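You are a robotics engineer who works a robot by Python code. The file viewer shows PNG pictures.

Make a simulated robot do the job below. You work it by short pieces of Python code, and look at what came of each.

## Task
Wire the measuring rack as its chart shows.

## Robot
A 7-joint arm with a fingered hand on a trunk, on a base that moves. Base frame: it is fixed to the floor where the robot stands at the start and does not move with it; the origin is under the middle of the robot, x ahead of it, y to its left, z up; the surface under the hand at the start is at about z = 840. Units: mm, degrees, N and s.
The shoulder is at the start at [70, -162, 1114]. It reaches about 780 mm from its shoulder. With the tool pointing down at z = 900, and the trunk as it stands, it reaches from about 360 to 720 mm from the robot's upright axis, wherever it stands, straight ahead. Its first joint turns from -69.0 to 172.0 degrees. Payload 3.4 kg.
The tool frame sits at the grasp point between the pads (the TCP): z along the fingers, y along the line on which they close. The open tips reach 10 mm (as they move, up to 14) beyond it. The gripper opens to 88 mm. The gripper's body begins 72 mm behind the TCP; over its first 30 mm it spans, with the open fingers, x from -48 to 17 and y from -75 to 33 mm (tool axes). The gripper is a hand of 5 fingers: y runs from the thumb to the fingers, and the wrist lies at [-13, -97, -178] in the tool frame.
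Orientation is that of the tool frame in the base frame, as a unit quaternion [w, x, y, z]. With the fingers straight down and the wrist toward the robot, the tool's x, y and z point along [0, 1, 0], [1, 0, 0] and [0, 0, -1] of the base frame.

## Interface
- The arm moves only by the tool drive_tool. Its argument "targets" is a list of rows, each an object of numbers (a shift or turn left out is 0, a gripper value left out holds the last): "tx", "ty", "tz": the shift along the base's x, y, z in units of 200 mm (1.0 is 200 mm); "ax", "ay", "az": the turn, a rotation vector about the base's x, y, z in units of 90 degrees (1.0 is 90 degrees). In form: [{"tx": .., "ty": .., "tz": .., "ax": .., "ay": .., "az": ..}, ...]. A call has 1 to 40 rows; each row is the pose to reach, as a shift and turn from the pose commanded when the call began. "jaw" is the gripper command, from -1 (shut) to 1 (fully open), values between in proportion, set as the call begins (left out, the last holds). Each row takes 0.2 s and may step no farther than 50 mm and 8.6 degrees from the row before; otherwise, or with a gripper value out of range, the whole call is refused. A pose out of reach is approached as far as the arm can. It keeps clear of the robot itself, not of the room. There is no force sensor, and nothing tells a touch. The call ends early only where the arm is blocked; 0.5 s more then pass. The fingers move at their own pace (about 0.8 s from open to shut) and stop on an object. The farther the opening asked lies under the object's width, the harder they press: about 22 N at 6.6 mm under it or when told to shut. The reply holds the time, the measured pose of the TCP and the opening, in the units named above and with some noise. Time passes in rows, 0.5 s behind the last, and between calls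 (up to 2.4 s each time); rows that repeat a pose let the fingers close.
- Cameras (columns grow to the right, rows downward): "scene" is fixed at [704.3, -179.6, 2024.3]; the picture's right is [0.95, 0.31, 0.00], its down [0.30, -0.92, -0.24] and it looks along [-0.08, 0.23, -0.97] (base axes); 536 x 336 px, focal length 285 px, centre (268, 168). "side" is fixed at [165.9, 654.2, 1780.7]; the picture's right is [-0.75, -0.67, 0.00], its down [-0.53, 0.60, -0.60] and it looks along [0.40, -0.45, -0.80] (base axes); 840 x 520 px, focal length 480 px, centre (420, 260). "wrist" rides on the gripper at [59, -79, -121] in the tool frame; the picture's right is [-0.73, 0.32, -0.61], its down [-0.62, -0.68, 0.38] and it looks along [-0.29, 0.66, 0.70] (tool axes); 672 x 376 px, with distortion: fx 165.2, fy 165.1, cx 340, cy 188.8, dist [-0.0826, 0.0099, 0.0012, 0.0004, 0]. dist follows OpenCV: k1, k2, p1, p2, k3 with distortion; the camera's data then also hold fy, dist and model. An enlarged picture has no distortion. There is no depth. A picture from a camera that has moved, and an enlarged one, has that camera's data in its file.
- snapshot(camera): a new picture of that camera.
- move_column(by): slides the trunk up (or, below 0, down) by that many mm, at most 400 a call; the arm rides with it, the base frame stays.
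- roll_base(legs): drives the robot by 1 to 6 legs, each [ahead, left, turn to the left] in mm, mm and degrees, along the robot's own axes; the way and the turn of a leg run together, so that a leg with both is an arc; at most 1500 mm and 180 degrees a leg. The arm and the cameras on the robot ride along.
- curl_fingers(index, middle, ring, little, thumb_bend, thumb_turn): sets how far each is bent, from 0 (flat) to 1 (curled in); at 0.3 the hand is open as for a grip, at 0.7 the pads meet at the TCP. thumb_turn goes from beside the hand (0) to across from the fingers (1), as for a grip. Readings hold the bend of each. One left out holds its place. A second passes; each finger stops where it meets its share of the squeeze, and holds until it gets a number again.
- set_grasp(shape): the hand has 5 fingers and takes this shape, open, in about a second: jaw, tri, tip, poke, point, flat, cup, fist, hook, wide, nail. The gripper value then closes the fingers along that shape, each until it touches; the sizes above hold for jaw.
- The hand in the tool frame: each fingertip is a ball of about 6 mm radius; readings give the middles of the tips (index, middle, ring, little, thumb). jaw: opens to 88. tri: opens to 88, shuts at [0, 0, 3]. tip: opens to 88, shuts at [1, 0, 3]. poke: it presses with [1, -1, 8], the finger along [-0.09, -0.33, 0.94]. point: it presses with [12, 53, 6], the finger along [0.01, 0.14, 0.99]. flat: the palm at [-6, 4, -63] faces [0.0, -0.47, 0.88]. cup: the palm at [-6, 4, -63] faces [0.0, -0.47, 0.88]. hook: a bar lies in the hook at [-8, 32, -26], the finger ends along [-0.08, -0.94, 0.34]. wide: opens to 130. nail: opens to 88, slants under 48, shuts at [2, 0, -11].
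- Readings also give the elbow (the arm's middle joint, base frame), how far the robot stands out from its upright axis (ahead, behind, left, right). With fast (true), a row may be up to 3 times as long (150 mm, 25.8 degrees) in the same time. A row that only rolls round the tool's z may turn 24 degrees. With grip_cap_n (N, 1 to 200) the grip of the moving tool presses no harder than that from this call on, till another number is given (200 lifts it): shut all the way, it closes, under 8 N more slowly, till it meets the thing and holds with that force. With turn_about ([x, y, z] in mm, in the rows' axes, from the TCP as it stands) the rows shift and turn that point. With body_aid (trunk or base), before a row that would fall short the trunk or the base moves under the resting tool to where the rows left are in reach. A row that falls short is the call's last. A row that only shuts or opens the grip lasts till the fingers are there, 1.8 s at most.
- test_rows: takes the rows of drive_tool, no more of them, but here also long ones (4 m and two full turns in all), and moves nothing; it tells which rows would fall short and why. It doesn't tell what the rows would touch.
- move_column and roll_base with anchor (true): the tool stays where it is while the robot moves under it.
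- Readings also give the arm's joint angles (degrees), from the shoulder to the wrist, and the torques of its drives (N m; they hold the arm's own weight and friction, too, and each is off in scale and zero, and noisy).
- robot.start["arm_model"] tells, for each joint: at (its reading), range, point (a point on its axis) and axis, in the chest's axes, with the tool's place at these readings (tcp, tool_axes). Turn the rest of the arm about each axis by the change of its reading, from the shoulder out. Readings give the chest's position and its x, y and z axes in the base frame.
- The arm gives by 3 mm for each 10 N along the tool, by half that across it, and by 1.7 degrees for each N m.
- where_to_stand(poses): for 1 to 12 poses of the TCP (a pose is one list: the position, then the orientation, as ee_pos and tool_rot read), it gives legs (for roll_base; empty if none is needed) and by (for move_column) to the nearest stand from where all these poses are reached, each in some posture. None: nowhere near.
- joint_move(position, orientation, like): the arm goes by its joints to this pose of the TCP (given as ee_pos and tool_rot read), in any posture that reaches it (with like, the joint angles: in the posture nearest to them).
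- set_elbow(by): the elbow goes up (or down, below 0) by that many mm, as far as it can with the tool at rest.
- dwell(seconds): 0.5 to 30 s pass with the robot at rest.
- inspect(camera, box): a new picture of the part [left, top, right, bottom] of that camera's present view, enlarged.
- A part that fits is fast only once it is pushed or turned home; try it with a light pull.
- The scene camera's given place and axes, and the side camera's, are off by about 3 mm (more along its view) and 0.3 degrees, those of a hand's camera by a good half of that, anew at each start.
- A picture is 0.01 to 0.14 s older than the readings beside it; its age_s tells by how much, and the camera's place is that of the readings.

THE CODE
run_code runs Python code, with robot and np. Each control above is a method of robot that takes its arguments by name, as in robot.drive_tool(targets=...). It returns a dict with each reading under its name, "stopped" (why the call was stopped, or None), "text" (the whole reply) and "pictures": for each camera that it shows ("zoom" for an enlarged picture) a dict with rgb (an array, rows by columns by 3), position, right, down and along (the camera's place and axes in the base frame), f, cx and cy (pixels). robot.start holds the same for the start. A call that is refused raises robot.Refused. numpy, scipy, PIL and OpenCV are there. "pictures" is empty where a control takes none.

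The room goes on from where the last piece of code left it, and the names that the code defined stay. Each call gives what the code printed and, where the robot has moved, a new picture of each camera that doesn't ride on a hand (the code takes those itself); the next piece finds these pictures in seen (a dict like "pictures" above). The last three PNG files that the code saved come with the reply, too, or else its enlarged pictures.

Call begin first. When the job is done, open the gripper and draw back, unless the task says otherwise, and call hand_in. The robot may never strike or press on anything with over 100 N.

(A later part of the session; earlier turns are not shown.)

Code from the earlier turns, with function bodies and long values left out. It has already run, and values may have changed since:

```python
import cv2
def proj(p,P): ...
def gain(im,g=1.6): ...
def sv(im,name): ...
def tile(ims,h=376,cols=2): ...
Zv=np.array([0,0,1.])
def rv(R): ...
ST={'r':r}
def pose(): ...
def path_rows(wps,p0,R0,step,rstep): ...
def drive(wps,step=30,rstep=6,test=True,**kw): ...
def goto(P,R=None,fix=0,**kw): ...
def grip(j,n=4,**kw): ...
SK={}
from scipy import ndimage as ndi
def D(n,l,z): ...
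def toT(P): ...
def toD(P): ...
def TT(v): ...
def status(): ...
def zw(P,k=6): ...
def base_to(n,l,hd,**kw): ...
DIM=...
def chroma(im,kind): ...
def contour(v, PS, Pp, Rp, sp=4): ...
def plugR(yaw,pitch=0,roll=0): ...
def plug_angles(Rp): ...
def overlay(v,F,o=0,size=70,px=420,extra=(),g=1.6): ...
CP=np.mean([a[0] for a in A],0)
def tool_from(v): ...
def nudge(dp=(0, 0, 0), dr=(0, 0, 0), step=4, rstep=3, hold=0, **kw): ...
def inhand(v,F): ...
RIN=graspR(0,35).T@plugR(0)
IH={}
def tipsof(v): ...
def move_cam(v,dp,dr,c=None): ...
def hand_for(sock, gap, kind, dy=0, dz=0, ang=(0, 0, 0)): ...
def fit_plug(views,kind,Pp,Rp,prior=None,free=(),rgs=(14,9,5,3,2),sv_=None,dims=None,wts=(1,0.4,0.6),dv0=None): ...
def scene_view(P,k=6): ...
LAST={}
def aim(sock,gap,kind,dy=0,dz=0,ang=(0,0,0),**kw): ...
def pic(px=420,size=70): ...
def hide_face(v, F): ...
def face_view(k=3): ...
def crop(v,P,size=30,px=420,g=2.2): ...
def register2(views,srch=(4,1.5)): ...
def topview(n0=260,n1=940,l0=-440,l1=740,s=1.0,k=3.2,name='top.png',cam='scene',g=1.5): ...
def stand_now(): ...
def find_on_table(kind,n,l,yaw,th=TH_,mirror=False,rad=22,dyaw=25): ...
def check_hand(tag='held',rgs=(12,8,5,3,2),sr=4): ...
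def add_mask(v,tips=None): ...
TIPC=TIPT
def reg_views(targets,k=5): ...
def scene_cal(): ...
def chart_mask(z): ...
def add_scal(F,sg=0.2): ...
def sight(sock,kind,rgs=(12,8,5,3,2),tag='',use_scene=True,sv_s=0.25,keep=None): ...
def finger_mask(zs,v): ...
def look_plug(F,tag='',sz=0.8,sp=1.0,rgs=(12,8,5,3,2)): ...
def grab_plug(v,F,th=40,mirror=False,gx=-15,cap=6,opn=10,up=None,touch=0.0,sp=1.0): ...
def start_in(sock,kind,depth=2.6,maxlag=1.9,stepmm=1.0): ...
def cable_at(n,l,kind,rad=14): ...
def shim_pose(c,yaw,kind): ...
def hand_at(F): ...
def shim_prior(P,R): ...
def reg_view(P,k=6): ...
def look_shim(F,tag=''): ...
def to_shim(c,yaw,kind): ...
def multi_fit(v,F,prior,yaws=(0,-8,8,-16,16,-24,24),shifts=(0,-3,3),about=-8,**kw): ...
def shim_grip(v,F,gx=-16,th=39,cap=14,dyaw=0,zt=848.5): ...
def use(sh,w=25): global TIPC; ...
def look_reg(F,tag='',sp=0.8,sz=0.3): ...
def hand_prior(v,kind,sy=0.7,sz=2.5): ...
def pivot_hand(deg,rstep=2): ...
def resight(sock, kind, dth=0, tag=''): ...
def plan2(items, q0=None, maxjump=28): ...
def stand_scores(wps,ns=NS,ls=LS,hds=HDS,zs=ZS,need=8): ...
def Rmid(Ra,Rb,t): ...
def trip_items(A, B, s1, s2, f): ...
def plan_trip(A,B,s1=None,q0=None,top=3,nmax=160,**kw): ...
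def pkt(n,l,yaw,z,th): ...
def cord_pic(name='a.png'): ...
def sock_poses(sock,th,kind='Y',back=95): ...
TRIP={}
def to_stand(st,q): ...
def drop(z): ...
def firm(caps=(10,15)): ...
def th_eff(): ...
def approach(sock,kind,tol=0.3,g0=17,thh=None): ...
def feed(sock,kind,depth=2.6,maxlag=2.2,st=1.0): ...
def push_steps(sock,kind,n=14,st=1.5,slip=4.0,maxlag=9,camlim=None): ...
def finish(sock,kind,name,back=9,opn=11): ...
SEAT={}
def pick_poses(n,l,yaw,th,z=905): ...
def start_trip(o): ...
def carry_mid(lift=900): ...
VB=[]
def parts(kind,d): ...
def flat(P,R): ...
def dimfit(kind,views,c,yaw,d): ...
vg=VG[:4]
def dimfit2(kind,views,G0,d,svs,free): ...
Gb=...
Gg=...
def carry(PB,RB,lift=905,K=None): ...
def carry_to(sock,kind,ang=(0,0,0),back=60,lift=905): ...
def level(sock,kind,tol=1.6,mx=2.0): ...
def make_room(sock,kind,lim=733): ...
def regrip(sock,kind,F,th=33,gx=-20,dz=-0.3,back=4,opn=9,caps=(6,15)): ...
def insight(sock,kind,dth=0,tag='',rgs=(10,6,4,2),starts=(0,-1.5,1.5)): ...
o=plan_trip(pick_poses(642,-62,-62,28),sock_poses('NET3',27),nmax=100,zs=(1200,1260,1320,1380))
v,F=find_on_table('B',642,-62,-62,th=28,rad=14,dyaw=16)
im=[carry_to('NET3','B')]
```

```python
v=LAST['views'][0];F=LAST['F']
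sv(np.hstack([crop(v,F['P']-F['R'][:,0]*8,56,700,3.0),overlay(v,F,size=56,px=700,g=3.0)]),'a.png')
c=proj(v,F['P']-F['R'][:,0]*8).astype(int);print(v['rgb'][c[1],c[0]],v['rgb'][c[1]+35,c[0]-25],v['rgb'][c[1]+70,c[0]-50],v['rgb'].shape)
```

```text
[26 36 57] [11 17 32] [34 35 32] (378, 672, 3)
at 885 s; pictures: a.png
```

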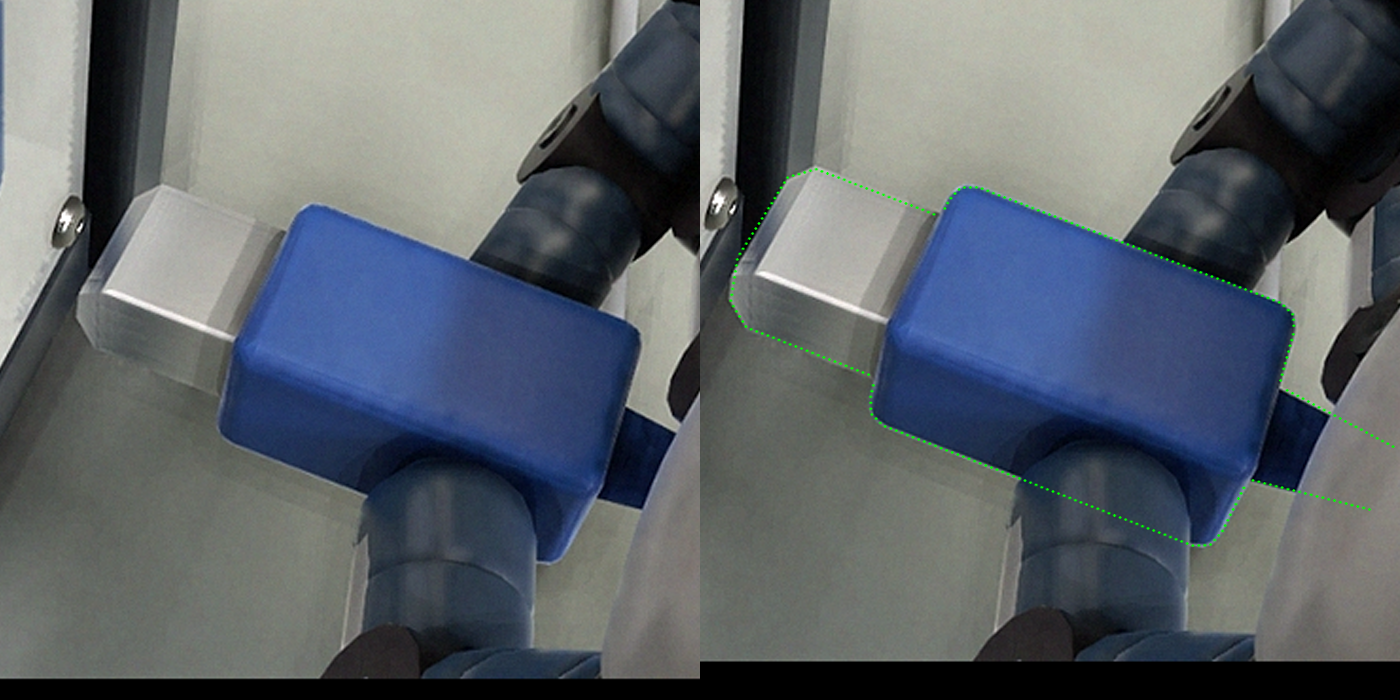

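```python
def prep(v,kind):
    key='_g'+kind
    if key not in v:
        im=ndi.gaussian_filter(np.asarray(v['rgb'],np.float32),(0.7,0.7,0));im=im*float(np.clip(85/max(np.median(im),1),1,2.4));v[key]=(im,chroma(im,kind))
    return v[key]
if 'contour0' not in globals(): contour0=contour
def contour(v,PS,Pp,Rp,sp=4):
    out=contour0(v,PS,Pp,Rp,sp);pin=PS[2]
    if len(pin)==48 and abs(pin[:16,1].max()-pin[:16,2].max())>0.5:
        cam=Rp.T@(v['position']-Pp);dist=np.linalg.norm(cam)
        if min(abs(cam[1]),abs(cam[2]))>0.25*np.hypot(cam[1],cam[2]):
            i=int(np.argmax(pin[:16,1]*np.sign(cam[1])+pin[:16,2]*np.sign(cam[2])));j=i+16
            a,b=proj(v,pin[[i,j]]@Rp.T+Pp);ln=np.linalg.norm(b-a);n=np.array([(b-a)[1],-(b-a)[0]])/ln
            hull=cv2.convexHull(proj(v,PS[0]@Rp.T+Pp).astype(np.float32));ex=[]
            for t in np.arange(0.15,0.95,0.5*sp/ln):
                uv=a+(b-a)*t
                if cam[0]>3 or cv2.pointPolygonTest(hull,(float(uv[0]),float(uv[1])),True)<-3: ex.append((2,i,j,t,uv[0],uv[1],n[0],n[1]))
            if ex: out=np.vstack([out,ex])
    return out
Gb=dimfit2('B',[VB[0],VB[2],VB[3]],Gb,dict(L=30,w=16.7,h=14,c=2,f=2,pw=11.7,ph=8,pl=13,rl=10.6,r1=3.9,r2=2.6,k=1.0,kl=1.9),0.6,('L','w','h','pw','ph','pl','k','kl','f','c'))
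Gg=dimfit2('G',vg,Gg,dict(L=30,w=17,h=12,c=2,f=2,pw=12,ph=4.5,pl=9,rl=10.6,r1=3.9,r2=2.6,k=1.0,kl=1.8),0.6,('L','w','h','pw','ph','pl','k','kl','f','c'))
F=LAST['F'];vs=LAST['views']
for dd,fr in ((DIM['B'],()),(Gb['d'],()),(Gb['d'],('L','w','h','pw','ph','pl','k','kl','f','c'))):
    G=fit_plug(vs,'B',F['P'],F['R'],sv_=[0,1.0],rgs=(8,5,3,2,2),dims=dd,free=fr,wts=(1,0.4,1))
    print((toT(G['P']+G['R'][:,0]*13)-SK['NET3']).round(2),plug_angles(G['R']).round(1),G['info'],toD(G['dv'][1]).round(1),{k:round(float(x),2) for k,x in G['d'].items()} if fr else '',np.sqrt(np.diag(G['cov'])).round(2))
sv(np.hstack([overlay(vs[0],G,size=56,px=600,g=3.0),overlay(vs[1],G,G['dv'][1],size=56,px=600,g=2.0)]),'a.png')
```

```text
{'L': 29.87, 'w': 16.8, 'h': 13.62, 'c': 1.72, 'f': 1.67, 'pw': 11.92, 'ph': 8.05, 'pl': 13.02, 'rl': 10.6, 'r1': 3.9, 'r2': 2.6, 'k': 1.34, 'kl': 1.95} [(306, 369, 0.15), (190, 227, 0.17), (138, 177, 0.2)] [ 645.6 -107.1  845.7] [-10.6  -0.1  -0. ] [[-0.2, 0.1, 0.4], [-0.3, 0.2, -0.5], [0.5, -0.3, 0.0]]
{'L': 30.03, 'w': 17.03, 'h': 11.79, 'c': 2.12, 'f': 1.87, 'pw': 12.13, 'ph': 4.34, 'pl': 8.62, 'rl': 10.6, 'r1': 3.9, 'r2': 2.6, 'k': 0.71, 'kl': 1.82} [(164, 171, 0.11), (201, 212, 0.07), (141, 158, 0.26), (142, 161, 0.33)] [ 710.6 -147.6  845.4] [-80.2  -0.2   0.2] [[0.0, -0.1, 0.5], [0.1, 0.3, -0.3], [-0.2, 0.2, -0.5], [0.1, -0.4, 0.2]]
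[-14.75  -2.42   0.54] [-1.4  1.1  4.3] [(106, 191, 0.25), (75, 124, 0.33)] [-1.2  1.4 -0.1]  [0.02 0.07 0.11 0.3  0.39 0.26]
[-14.63  -2.65   0.46] [-1.7  1.3  2.4] [(120, 190, 0.2), (62, 123, 0.36)] [-1.3  1.4 -0.2]  [0.03 0.08 0.12 0.26 0.4  0.27]
[-14.9   -1.31   2.59] [-1.7  1.5  4. ] [(121, 189, 0.11), (73, 123, 0.28)] [-0.8 -0.   0. ] {'L': 29.37, 'w': 16.21, 'h': 13.08, 'c': 1.07, 'f': 1.62, 'pw': 11.98, 'ph': 7.52, 'pl': 12.68, 'rl': 10.6, 'r1': 3.9, 'r2': 2.6, 'k': 1.14, 'kl': 1.71} [0.07 0.55 0.83 1.11 0.58 0.31]
at 885 s; pictures: a.png
```

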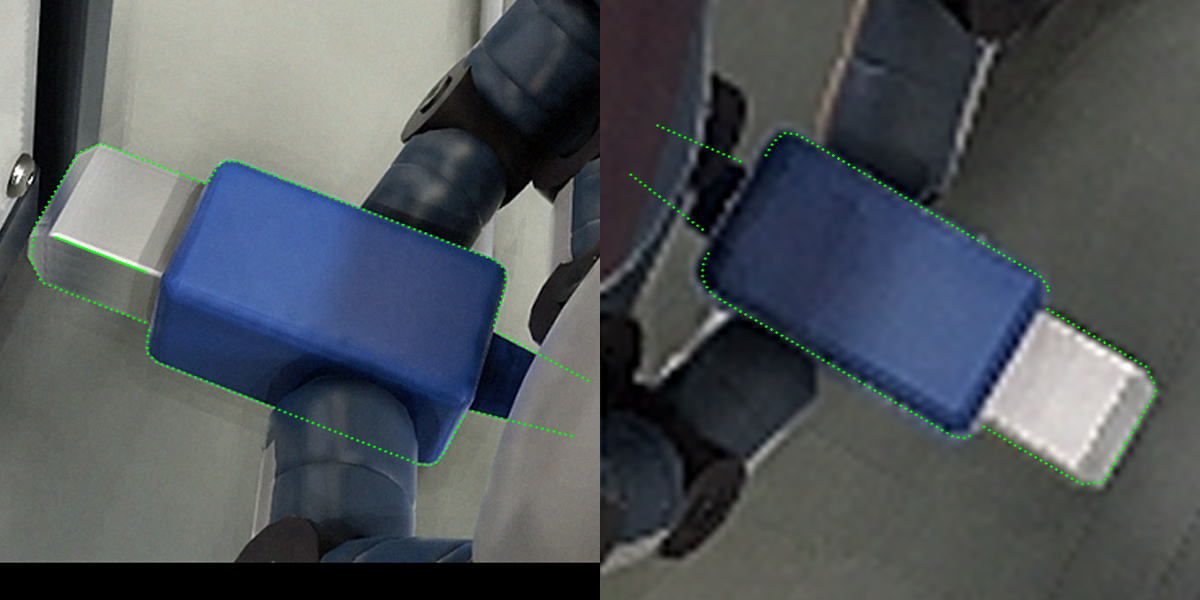

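```python
DIM['B']={k:float(x) for k,x in Gb['d'].items()};DIM['G']={k:float(x) for k,x in Gg['d'].items()};IH.pop('d',None)
def approach(sock,kind,tol=0.3,g0=17,thh=None,svs=None,maxp=9):
    svs=svs or (0.35 if kind in 'YR' else 2.0)
    def an_(): return (0,0 if thh is None else float(np.clip(thh-th_eff(),0,maxp)),0)
    for k in range(3):
        a=an_();P,R=hand_for(sock,g0,kind,ang=a)
        if k==0: goto(P,R,step=8,rstep=3)
        else: aim(sock,g0,kind,ang=a)
        tip,an=sight(sock,kind,sv_s=svs)
        if k>0 and np.abs(an[:2]-an_()[:2]).max()<1.5 and (kind in 'YR' or abs(an[2])<1.2): break
    aim(sock,3.5,kind,ang=an_(),step=3)
    for k in range(4):
        tip,an=sight(sock,kind,use_scene=False)
        if np.abs(tip[1:]).max()<tol: break
        aim(sock,3,kind,ang=an_())
    p,R=tool_from(LAST['v']);print('cam n',toT(p+R@CP)[0].round(1),'th_eff',round(th_eff(),1))
    return tip
approach('NET3','B');F=LAST['F'];C=TT(SK['NET3'])
sv(overlay(LAST['v'],dict(F,P=F['P']),size=75,px=800,g=3.0,extra=[C+D(-.5,a,b) for a in(-6,6) for b in(-4,4)]),'a.png');status()
```

```text
tip [-16.29  -0.89   0.12] ang [ 0.1  1.1 -5.2] | hand [21.   0.7  1.8] [2.3 8.5 2.6] w 11.1 | reg (14, 0.23) fit [(118, 190, 0.16), (61, 124, 0.17)] ds [-1.3  1.1  0.1] r 0.00
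 tip [-16.5   -0.2    0.63] ang [0.3 0.4 0.1] | hand [21.   0.9  2. ] [2.6 9.1 2.7] w 11.1 | reg (14, 0.3) fit [(120, 190, 0.21), (60, 122, 0.26)] ds [-1.3  1.3 -0.6] r 0.00
 tip [-3.81  0.76  1.36] ang [-0.3  0.2 -0.1] | hand [20.9  0.8  2.1] [2.5 9.2 2.6] w 11.1 | reg (6, 0.22) fit [(130, 190, 0.17)]
 tip [-3.29  1.13 -1.34] ang [ 2.2 -1.1 -0.5] | hand [20.6  1.5  1.6] [4.6 8.2 1.8] w 11.1 | reg (6, 0.18) fit [(132, 191, 0.16)]
 tip [-3.63  0.2  -0.25] ang [ 0.4 -0.3 -0.1] | hand [20.6  1.5  1.6] [4.6 8.2 1.8] w 11.1 | reg (7, 0.08) fit [(127, 191, 0.18)]
cam n 719.5 th_eff 26.8
t 889.2 tcp [713.7 116.6 889.4] grip 11.1 q [-46, 121, -51, 99, -81, 37, 20] base [92. 59. 90.] chest 1202 elbow [ 535.  242. 1285.]
at 889 s; pictures: scene, side, a.png
```

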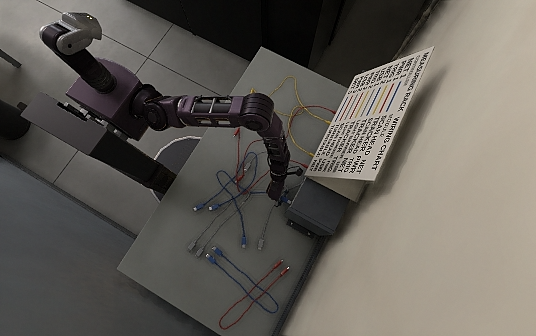

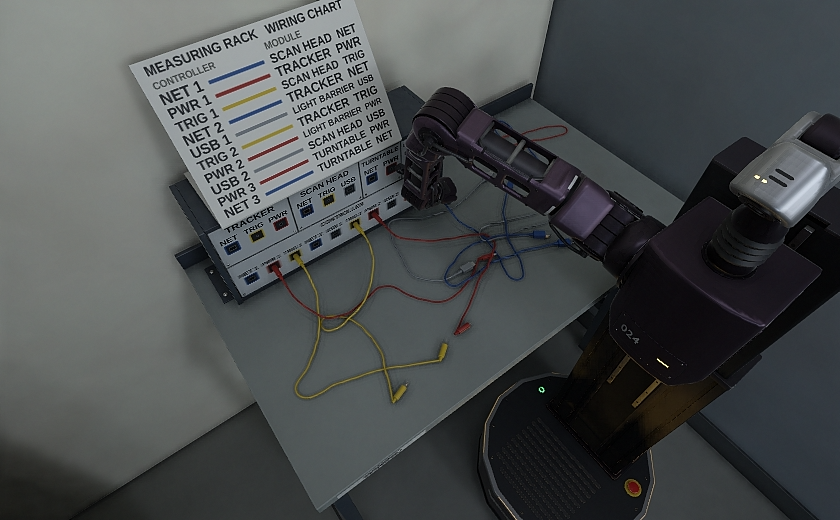

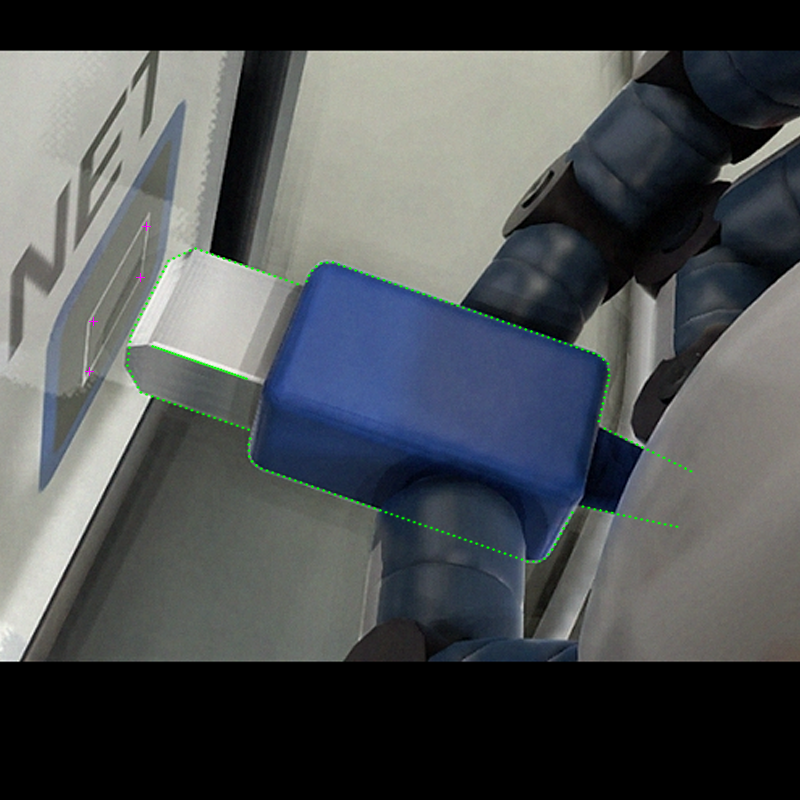

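```python
ims,lag=feed('NET3','B',depth=4.5,maxlag=2.6);sv(tile([gain(i,1.4) for i in ims[-2:]],450),'a.png');print(lag)
```

```text
cmd 0.3 tip [ 0.41 -0.06  0.75] ang [ 0.7  0.3 -0.1] | hand [20.5  1.7  1.7] [5.  8.7 1.7] w 11.1 | reg (6, 0.05) fit [(107, 191, 0.12)]
cmd 1.3 tip [1.52 0.05 0.16] ang [0.9 0.5 0. ] | hand [20.5  1.7  1.8] [5.3 9.  1.7] w 11.1 | reg (6, 0.08) fit [(106, 190, 0.13)]
cmd 2.3 tip [2.15 0.25 0.39] ang [ 1.5  0.3 -0.1] | hand [20.4  1.9  1.8] [5.9 8.8 1.6] w 11.1 | reg (5, 0.06) fit [(100, 190, 0.14)]
cmd 3.3 tip [2.57 0.36 0.28] ang [ 2.3 -0.5 -0.3] | hand [20.1  2.1  1.4] [6.6 7.9 1.2] w 11.1 | reg (6, 0.1) fit [(96, 190, 0.15)]
cmd 4.3 tip [3.45 0.49 0.39] ang [ 2.2  0.3 -0.4] | hand [20.1  1.8  2. ] [6.6 8.8 1.1] w 11.1 | reg (5, 0.05) fit [(91, 190, 0.14)]
cmd 5.3 tip [3.85 0.46 0.28] ang [ 3.6 -0.6 -0.9] | hand [20.6  1.9  2.3] [8.1 7.9 0.4] w 11.1 | reg (5, 0.05) fit [(87, 189, 0.16)]
cmd 6.3 tip [5.47 0.44 0.12] ang [ 3.7 -1.2 -1. ] | hand [20.5  1.9  2.1] [8.2 7.4 0.3] w 11.2 | reg (7, 0.14) fit [(81, 189, 0.16)]
0.8255946201577897
at 893 s; pictures: scene, side, a.png
```

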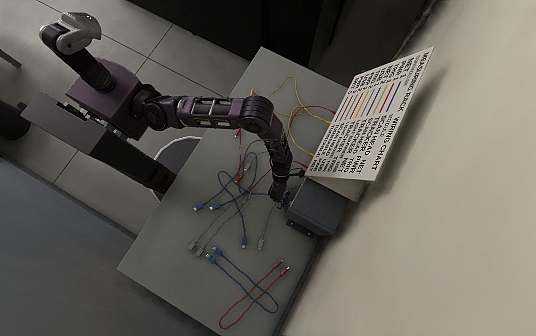

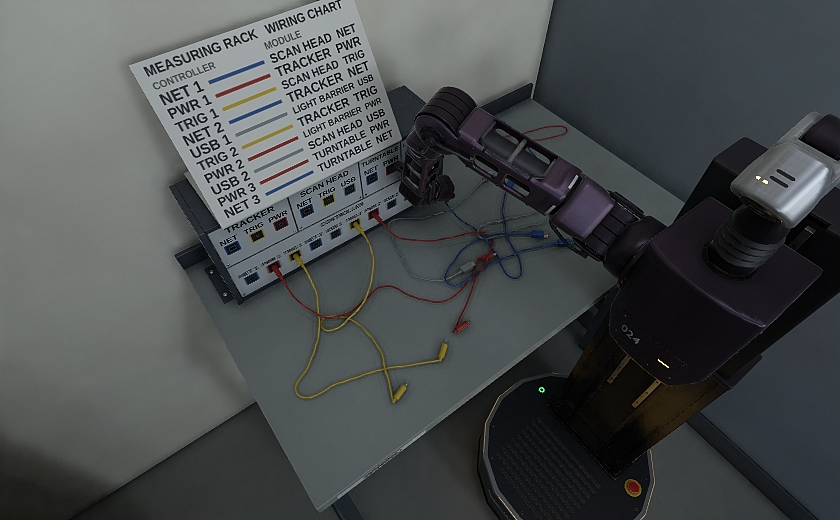

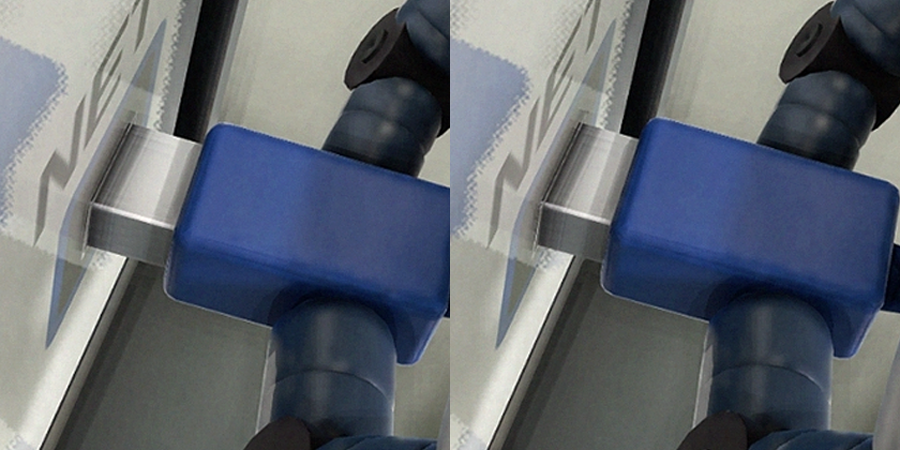

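```python
insight('NET3','B');level('NET3','B');make_room('NET3','B')
ims=push_steps('NET3','B',st=1.5,maxlag=10);sv(tile([gain(i,1.3) for i in ims[-2:]]+pic(),400,3),'a.png')
```

```text
tip [5.5 0.3 0. ] ang [ 3.5 -1.4 -1. ] | hand [20.5  1.9  2.1] [8.  7.1 0.3] w 11.2 | reg 7 fit (80, 189, 0.15) cam 729
level tip [5.9 0.3 0.2] ang [ 2.4 -0.4 -1.1] | hand [20.5  1.5  2.5] [6.9 8.  0.4] w 11.2 | reg 5 fit (79, 189, 0.14) cam 729
pivot tip [6.3 0.3 0.1] ang [ 0.7 -0.1 -0.8] | hand [21.4  1.1  2.2] [5.3 5.8 0.8] w 11.4 | reg 6 fit (75, 191, 0.21) cam 723
pivot tip [6.5 0.2 0.1] ang [ 0.6 -0.4 -0.9] | hand [21.5  1.1  1.5] [5.2 3.9 0.7] w 11.4 | reg 6 fit (74, 192, 0.17) cam 720
+1.5 tip [6.9 0.2 0.2] ang [ 0.5 -0.7 -0.6] | hand [21.1  1.   1.4] [5.3 3.5 1. ] w 11.4 | reg 7 fit (70, 191, 0.19) cam 721
+3.0 tip [7.4 0.2 0.2] ang [-2.2  0.4  0.9] | hand [20.1  0.5  0.8] [2.5 4.5 2.8] w 11.3 | reg 7 fit (66, 192, 0.17) cam 722
+4.5 tip [8.  0.1 0.3] ang [-1.5 -0.9  1.6] | hand [19.5  0.6  0.3] [3.2 3.3 3.4] w 11.3 | reg 7 fit (57, 192, 0.21) cam 724
+6.0 tip [8.2 0.  0.3] ang [-2.1 -0.9  1.9] | hand [19.5  0.5  0.5] [2.7 3.2 3.8] w 11.3 | reg 8 fit (58, 192, 0.16) cam 724
+7.5 tip [ 8.5 -0.   0.2] ang [-1.2 -0.2  1.7] | hand [18.5  0.7  0.6] [3.6 4.  3.5] w 11.2 | reg 7 fit (52, 193, 0.18) cam 725
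+9.0 tip [ 8.9 -0.2 -0.1] ang [-0.9 -0.1  2.2] | hand [17.5  0.7  0.3] [3.9 4.  4. ] w 11.2 | reg 8 fit (44, 193, 0.19) cam 727
at 900 s; pictures: scene, side, a.png
```

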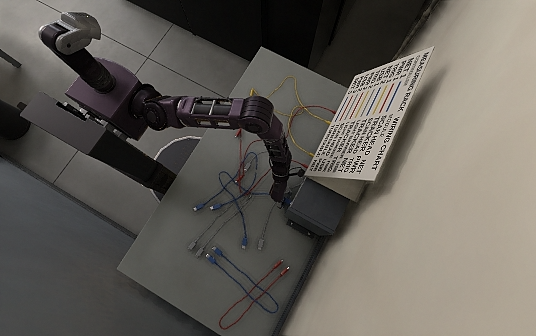

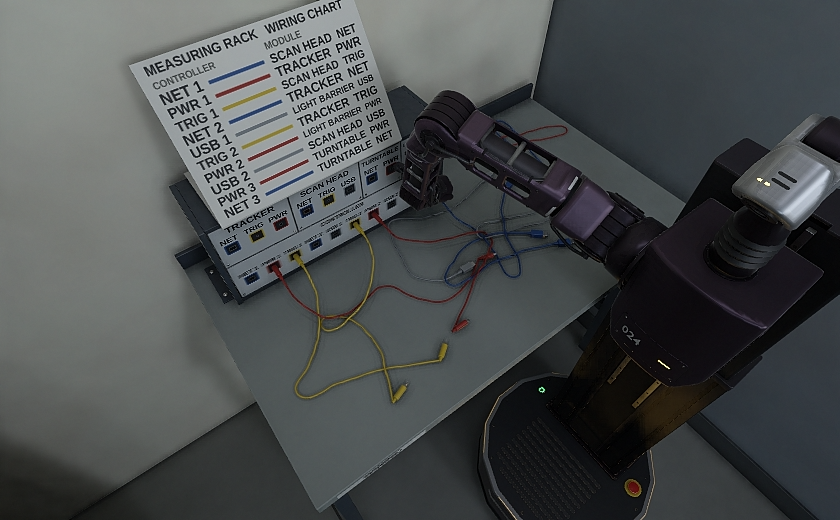

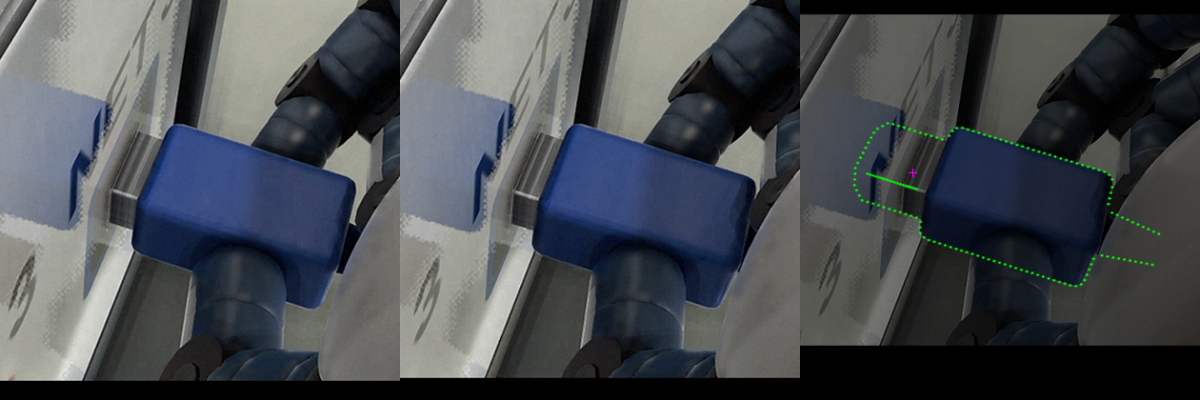

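```python
grip(-1,n=4,grip_cap_n=22);insight('NET3','B',tag='cap22')
ims=push_steps('NET3','B',st=1.5,maxlag=6,slip=3);sv(tile([gain(i,1.3) for i in ims[-2:]]+pic(),400,3),'a.png');print(ST['r']['fingertips'])
```

```text
cap22 tip [ 9.  -0.2 -0.1] ang [-0.7  0.2  2.4] | hand [17.4  0.7  0.3] [4.  4.3 4.2] w 10.8 | reg 7 fit (46, 193, 0.17) cam 727
+1.5 tip [12.   0.1  0.2] ang [-0.3 -0.   2.3] | hand [17.6  0.8  0.2] [4.5 4.1 4. ] w 10.6 | reg 8 fit (35, 193, 0.16) cam 730
+3.0 tip [12.8  0.   0.2] ang [-0.7 -0.   2. ] | hand [17.7  0.6  0.2] [4.  4.1 3.8] w 10.8 | reg 7 fit (35, 193, 0.2) cam 730
[[2.2, 10.6, -10.7], [-7.1, -0.3, -48.2], [-20.8, -3.7, -55.5], [-31.3, -3.9, -59.8], [0.4, -13.6, -12.3]]
at 903 s; pictures: scene, side, a.png
```

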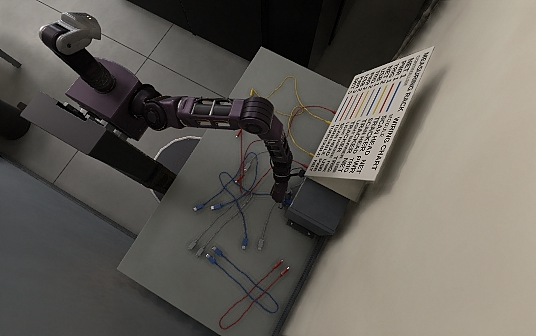

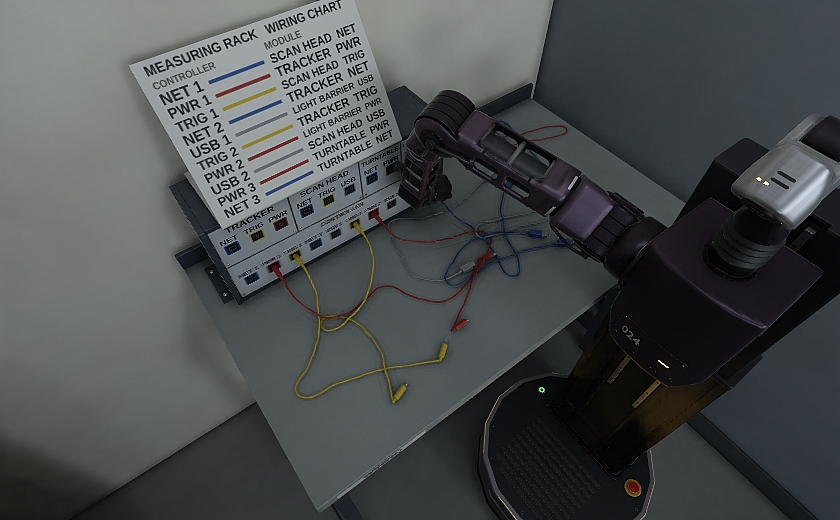

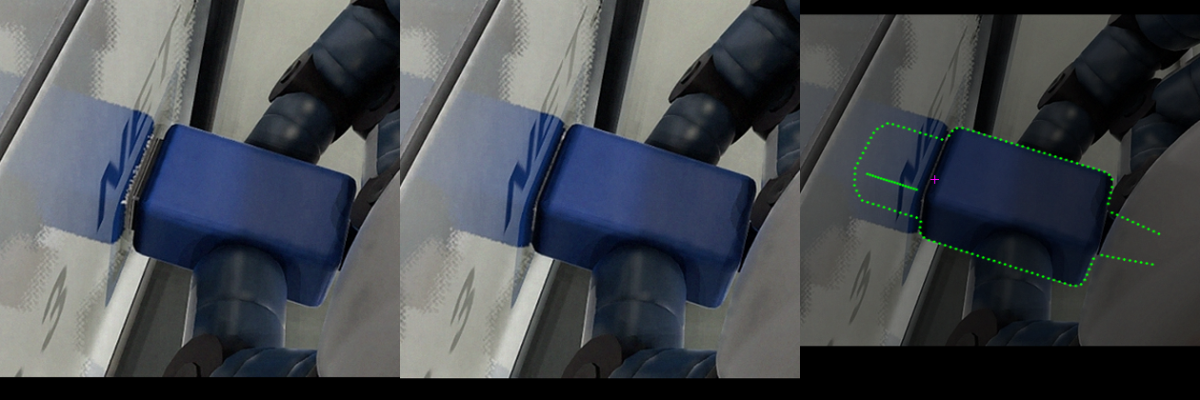

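```python
im=finish('NET3','B','B2',back=9.5,opn=9);sv(tile([gain(i,1.3) for i in im],420),'a.png');status()
nudge(D(-40,0,60),step=25)
o=plan_trip(pick_poses(814,-104,75,28),sock_poses('PWR3',27),nmax=100,zs=(1200,1260,1320,1380))
start_trip(o)
topview(270,930,-430,720,s=1.0,k=3.2,name='b.png')
```

```text
pull tip [12.7  0.   0.3] ang [-1.5  0.1  1.8] | hand [20.   0.7  0.6] [3.1 4.1 3.6] w 9.8 | reg 8 fit (47, 193, 0.16) cam 728
NET3: gap 0.28 ang [0.4 0.9 0.5] reg (18, 0.09) fit [(96, 198, 0.11)]
t 911.6 tcp [638.5 115.6 959.3] grip 26.6 q [-37, 137, -58, 125, -96, 36, 44] base [92. 59. 90.] chest 1201 elbow [ 489.  265. 1357.]
32.9 [  95    0   75 1200] [  95  365   75 1200] via [ 657. -193.  895.] [-22, 114, -99, 79, -73, -48, -74] [-20, 110, -83, 99, 39, -31, -127]
30.4 [  40  -50   75 1200] [  95  365   75 1200] via [ 602. -243.  895.] [-10, 111, -90, 66, -94, -29, -61] [-30, 111, -78, 99, 36, -29, -121]
27.2 [  95    0   75 1200] [  95  240   75 1200] via [657. -68. 895.] [-22, 114, -99, 79, -73, -48, -74] [-34, 116, -53, 104, 61, -44, -141]
trip [  95    0   75 1200] [  95  365   75 1200] 33
t 929.0 tcp [814.3 -96.8 975.4] grip 26.6 q [-20, 114, -99, 79, -74, -47, -74] base [91.  1. 75.] chest 1200 elbow [ 555.  -17. 1297.]
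at 929 s; pictures: scene, side, a.png, b.png
```

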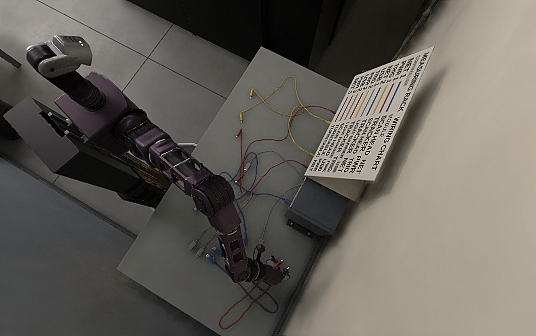

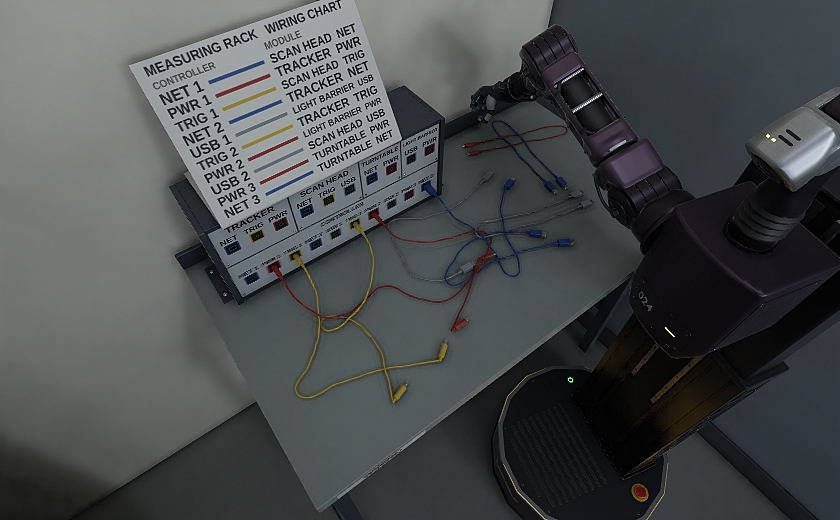

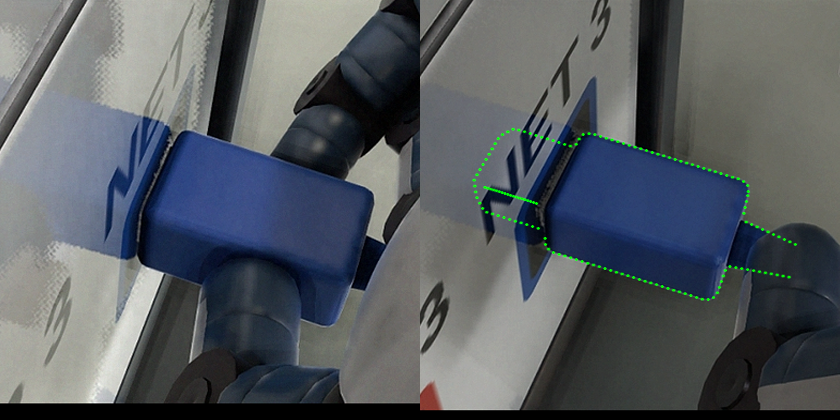

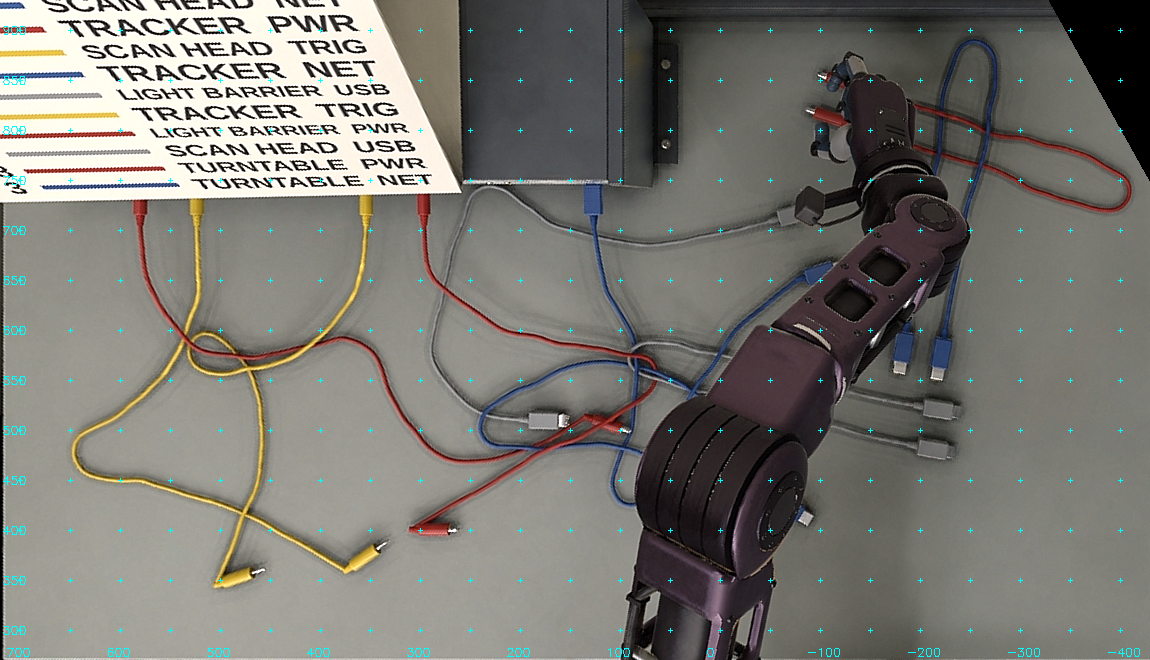

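```python
use('nail',22)
v,F=find_on_table('R',814,-104,75,th=28,rad=12)
im=grab_plug(v,F,th=28,gx=-21,cap=5,opn=8,up=1.2,sp=1.5)
im.append(firm((14,)));sv(tile(im,400,3),'a.png');status();print(th_eff())
```

```text
found 0.83 [820.29 -95.63 845.32] [71.3 -1.   0.1] [(122, 144, 0.1)]
over axis from tips [21.1  0.2 -4.7] plug [821.2 -94.5 844.8] [71.6  0.   0.2] dyaw 0.3 w 20.6 [(101, 140, 0.12)]
at axis from tips [20.9  0.  -2.1] plug [820.4 -95.4 846.1] [71.8  0.2  0.3] dyaw 0.4 w 20.6 [(102, 140, 0.1)]
shut axis from tips [20.9  0.8 -1.8] plug [818.8 -95.1 846.1] [73.8  0.6  0.3] dyaw 2.5 w 7.0 [(81, 140, 0.16)]
held axis from tips [20.9  0.8 -2. ] plug [819.1 -94.2 854.2] [74.5  1.7  0.3] dyaw 3.1 w 6.8 [(75, 139, 0.14)]
cap14 axis from tips [21.   0.9 -1.9] plug [818.6 -93.7 856. ] [74.   2.   0.4] dyaw 2.7 w 6.4 [(74, 139, 0.12)]
t 939.1 tcp [ 813.5 -111.5  845.1] grip 6.4 q [-15, 95, -96, 65, -64, -39, -85] base [91.  1. 75.] chest 1200 elbow [ 560.  -53. 1200.]
25.841314744467105
at 939 s; pictures: scene, side, a.png
```

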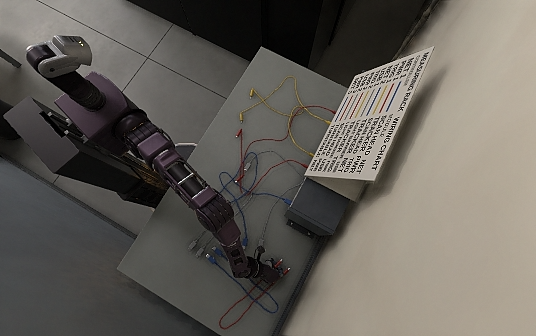

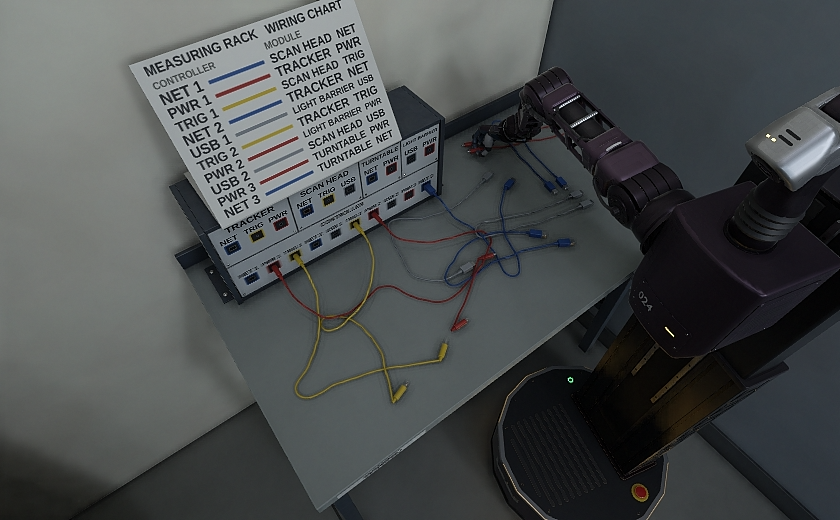

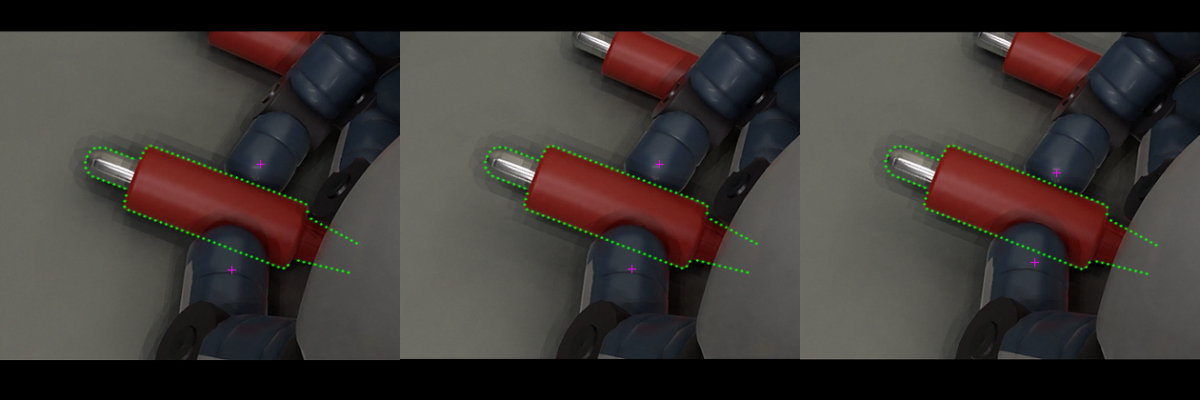

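```python
def carry(wps,lift=905,K=None):
    p,Q=pose();up=max(0,lift-toT(p+Q@TIPC)[2])
    if up>2: drive([(p+Zv*up,Q)],step=10)
    L=path_rows(list(wps),p+Zv*up,Q,14,4);a=np.array(stand_now()[:3]);dd=np.array(TRIP['s2'][:3],float)-a;dd[2]=0
    if np.linalg.norm(dd)<15: drive(list(wps),step=14,rstep=4);return
    K=K or int(np.ceil(np.linalg.norm(dd)/130));cut=[int(round(len(L)*(k+0.5)/K)) for k in range(K)]+[len(L)];i=0
    for k,c in enumerate(cut):
        if c>i: drive(L[i:c],step=20,rstep=6)
        i=c
        if k<K:
            b=a+dd*(k+1)/K;r=base_to(b[0],b[1],a[2],anchor=True)
            if r and r['stopped']: print(r['text'][:300]);raise RuntimeError('base stopped')
def carry_to(sock,kind,ang=(0,0,0),back=60,lift=905,via=(),over=4):
    P,R=hand_for(sock,back,kind,ang=ang);carry(list(via)+[(P+Zv*over,R)],lift)
    IH['a2'],IH['B2']=IH['a'],IH['B'];v,F=check_hand('carried',sr=8);IH['a2'],IH['B2']=IH['a'],IH['B']
    if F['info'][0][0]<25: sv(overlay(v,F),'a.png');raise RuntimeError('lost')
    return overlay(v,F)
im=carry_to('PWR3','R',(0,4,0),via=[pkt(760,-30,70,900,28),pkt(670,40,40,925,28)],lift=890,over=24,back=62);status();sv(im,'a.png')
topview(450,930,-430,300,s=0.8,k=4,name='b.png')
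```

```text
carried axis from tips [21.5  0.8 -4. ] plug [676.1 174.1 925.2] [ 1.1 14.  -0.6] dyaw 3.6 w 5.5 [(75, 137, 0.21)]
t 957.7 tcp [657.2 171.3 915.1] grip 5.5 q [-30, 118, -82, 118, 24, -34, -106] base [ 93. 367.  75.] chest 1201 elbow [ 560.  381. 1305.]
at 959 s; pictures: scene, side, a.png, b.png
```

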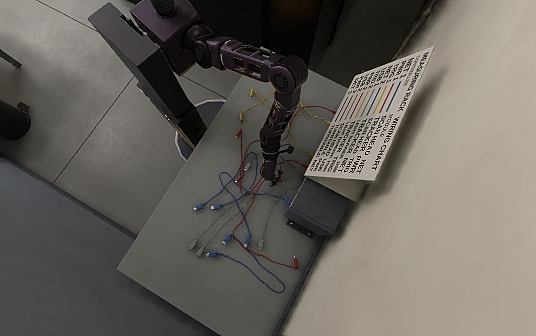

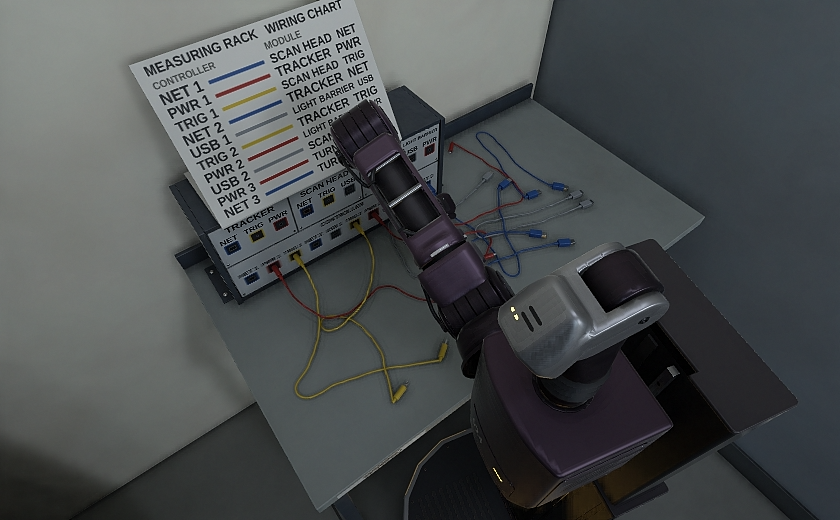

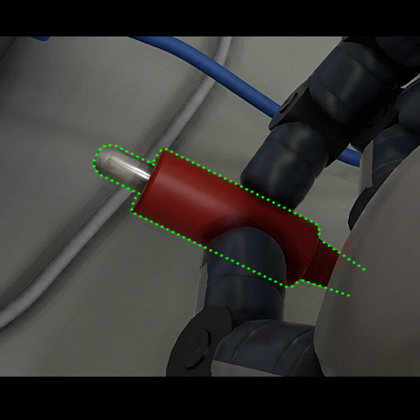

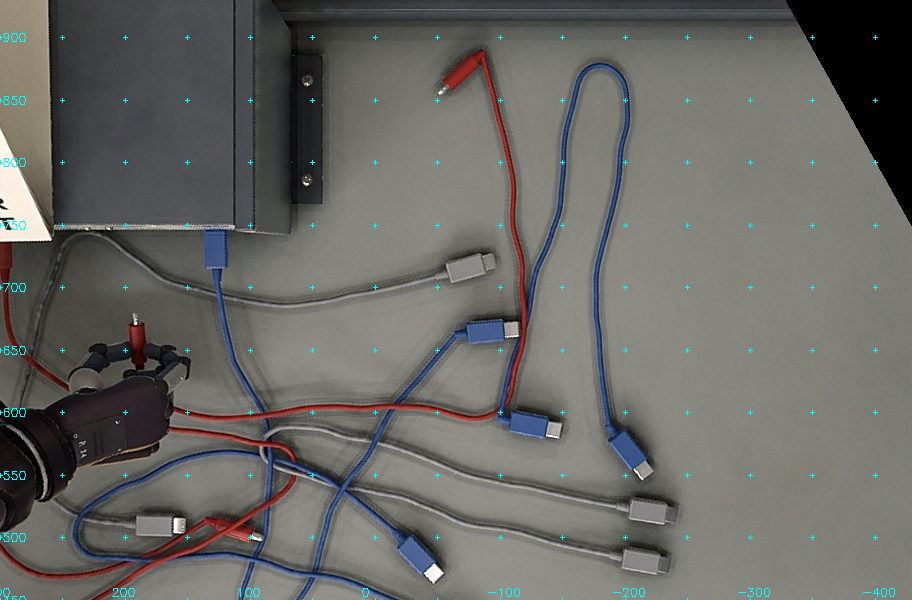

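```python
approach('PWR3','R',thh=28,tol=0.25,maxp=11,svs=0.7);im=pic()
ims,lag=feed('PWR3','R',depth=2.2,maxlag=2.4)
if LAST['tip'][0]>1.1:
    insight('PWR3','R');ims+=level('PWR3','R')
sv(tile(im+ims[-2:],400,3),'a.png');status()
```

```text
tip [-15.53   2.16  -1.78] ang [ 3.9 10.3 -1.3] | hand [21.3  3.4  2.1] [ 7.5 18.  -2. ] w 5.3 | reg (13, 0.29) fit [(80, 136, 0.2), (55, 100, 0.29)] ds [-1.4  0.6  0.1] r 5.91
 tip [-17.17   0.1   -1.22] ang [ 0.6  8.9 -2.2] | hand [21.3  3.4  1.2] [ 8.1 16.5 -2.3] w 5.3 | reg (8, 0.19) fit [(82, 136, 0.23), (55, 103, 0.25)] ds [-1.5  0.8  0.1] r 5.93
 tip [-3.48 -0.35 -0.38] ang [ 0.6  8.5 -2.5] | hand [21.3  3.8  0.9] [ 9.1 15.6 -2.7] w 5.2 | reg (4, 0.26) fit [(74, 136, 0.24)]
 tip [-3.12  0.57  0.37] ang [ 0.4  8.8 -2.8] | hand [21.4  3.9  0.8] [ 9.4 15.4 -2.7] w 5.3 | reg (5, 0.13) fit [(77, 137, 0.18)]
 tip [-2.19 -0.92  0.59] ang [-1.6  9.1 -2.8] | hand [22.4  3.5  1.4] [ 7.8 16.2 -2.3] w 5.9 | reg (5, 0.08) fit [(82, 136, 0.18)]
 tip [-2.61 -0.18 -0.51] ang [-0.8  9.  -2.2] | hand [22.5  3.7  0.9] [ 7.2 16.3 -2.2] w 5.4 | reg (5, 0.12) fit [(85, 136, 0.22)]
cam n 725.3 th_eff 18.7
cmd 0.3 tip [ 0.04  0.1  -1.23] ang [-1.2  7.4 -1.7] | hand [22.9  3.2 -0.2] [ 5.7 14.4 -1.9] w 4.8 | reg (3, 0.18) fit [(82, 139, 0.13)]
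cmd 1.3 tip [ 0.21 -0.8  -1.08] ang [-3.5  7.3 -1.3] | hand [22.9  2.5 -0.2] [ 3.4 14.3 -1.2] w 4.8 | reg (3, 0.18) fit [(74, 138, 0.2)]
t 969.5 tcp [720.  171.3 889.1] grip 4.8 q [-45, 115, -69, 99, 53, -20, -128] base [ 93. 367.  75.] chest 1201 elbow [ 573.  393. 1271.]
at 970 s; pictures: scene, side, a.png
```

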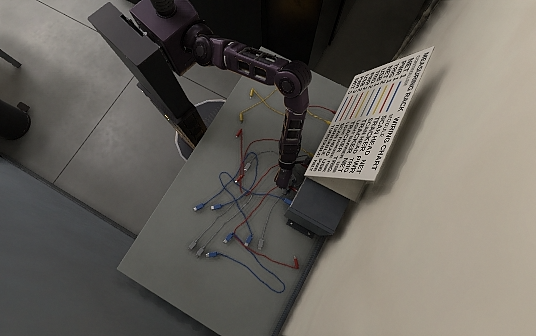

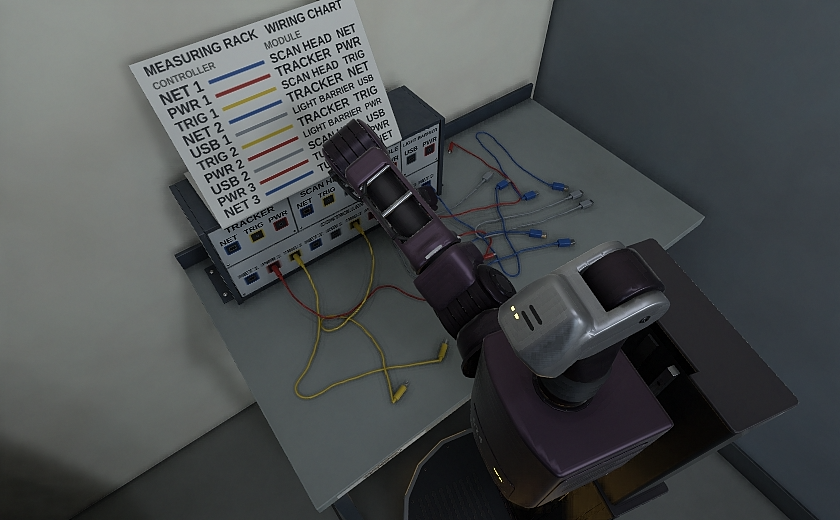

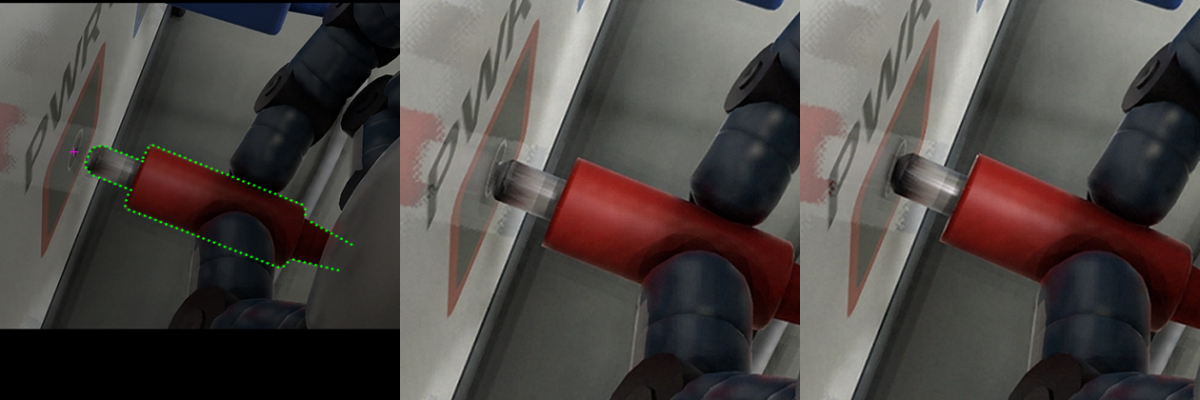

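```python
def local_scal(sock,kind):
    # offset of the overhead view at a seated plug
    F=dict(P=TT(SK[sock]-[0.2,0,0]),R=plugR(0,0.5),d=DIM[kind],kind=kind);zs=chart_mask(scene_view(F['P']))
    def pri(P,R): return np.r_[(P-F['P'])/0.02,toD(rv(R@F['R'].T))/[0.5,0.7,2]]
    G=fit_plug([zs],kind,F['P'],F['R'],prior=pri,sv_=2,rgs=(7,5,3,2));print(sock,'scene offset',toD(G['dv'][0]).round(2),plug_angles(G['R']).round(1),G['info']);return G['dv'][0],overlay(zs,G,G['dv'][0])
off,im0=local_scal('NET3','B')
SOFF=off.copy()
def sight2(sock,kind,sv_s=0.25):
    a,B=IH['a'],IH['B'];p,R=pose();d=IH.get('d') or DIM[kind]
    v=zw(p+R@TIPC+R@RIN[:,0]*22,6);va=face_view(2.5);x,inf=register2([v,va]);v=add_mask(move_cam(v,x[:3],x[3:]))
    p,R=tool_from(v);F=dict(P=p+R@a,R=R@B,d=d,kind=kind)
    zs=scene_view(F['P']);zs=chart_mask(dict(zs,position=zs['position']-SOFF));views=[hide_face(v,F),hide_face(finger_mask(zs,v),F)]
    F=fit_plug(views,kind,F['P'],F['R'],prior=hand_prior(v,kind,1.5,4),sv_=[0,sv_s],rgs=(10,6,4,2),dims=d)
    IH['a'],IH['B']=inhand(v,F);IH['a2'],IH['B2']=IH['a'],IH['B']
    tip=toT(F['P']+F['R'][:,0]*d['pl'])-SK[sock];an=plug_angles(F['R'])
    print(f"tip {tip.round(2)} ang {an.round(1)} | hand {(RIN.T@(IH['a']-TIPC)).round(1)} w {ST['r']['grip_width']} | reg {inf[1:]} fit {F['info']} ds {toD(F['dv'][-1]).round(1)}")
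    LAST.update(v=v,F=F,views=views,tip=tip,ang=an,x=x,va=va,sock=sock,tcp=toT(p));return tip,an
sight2('PWR3','R');sv(tile([im0]+pic(),420,3),'a.png')
```

```text
NET3 scene offset [-1.11  1.18 -1.18] [0.9 0.6 0.7] [(84, 123, 0.3)]
tip [-0.03 -0.11 -0.04] ang [-1.7 10.  -2. ] | hand [22.6  2.9  0.4] w 4.8 | reg (3, 0.18) fit [(75, 138, 0.15), (52, 105, 0.3)] ds [-0.2  0.2  0. ]
at 970 s; pictures: a.png
```

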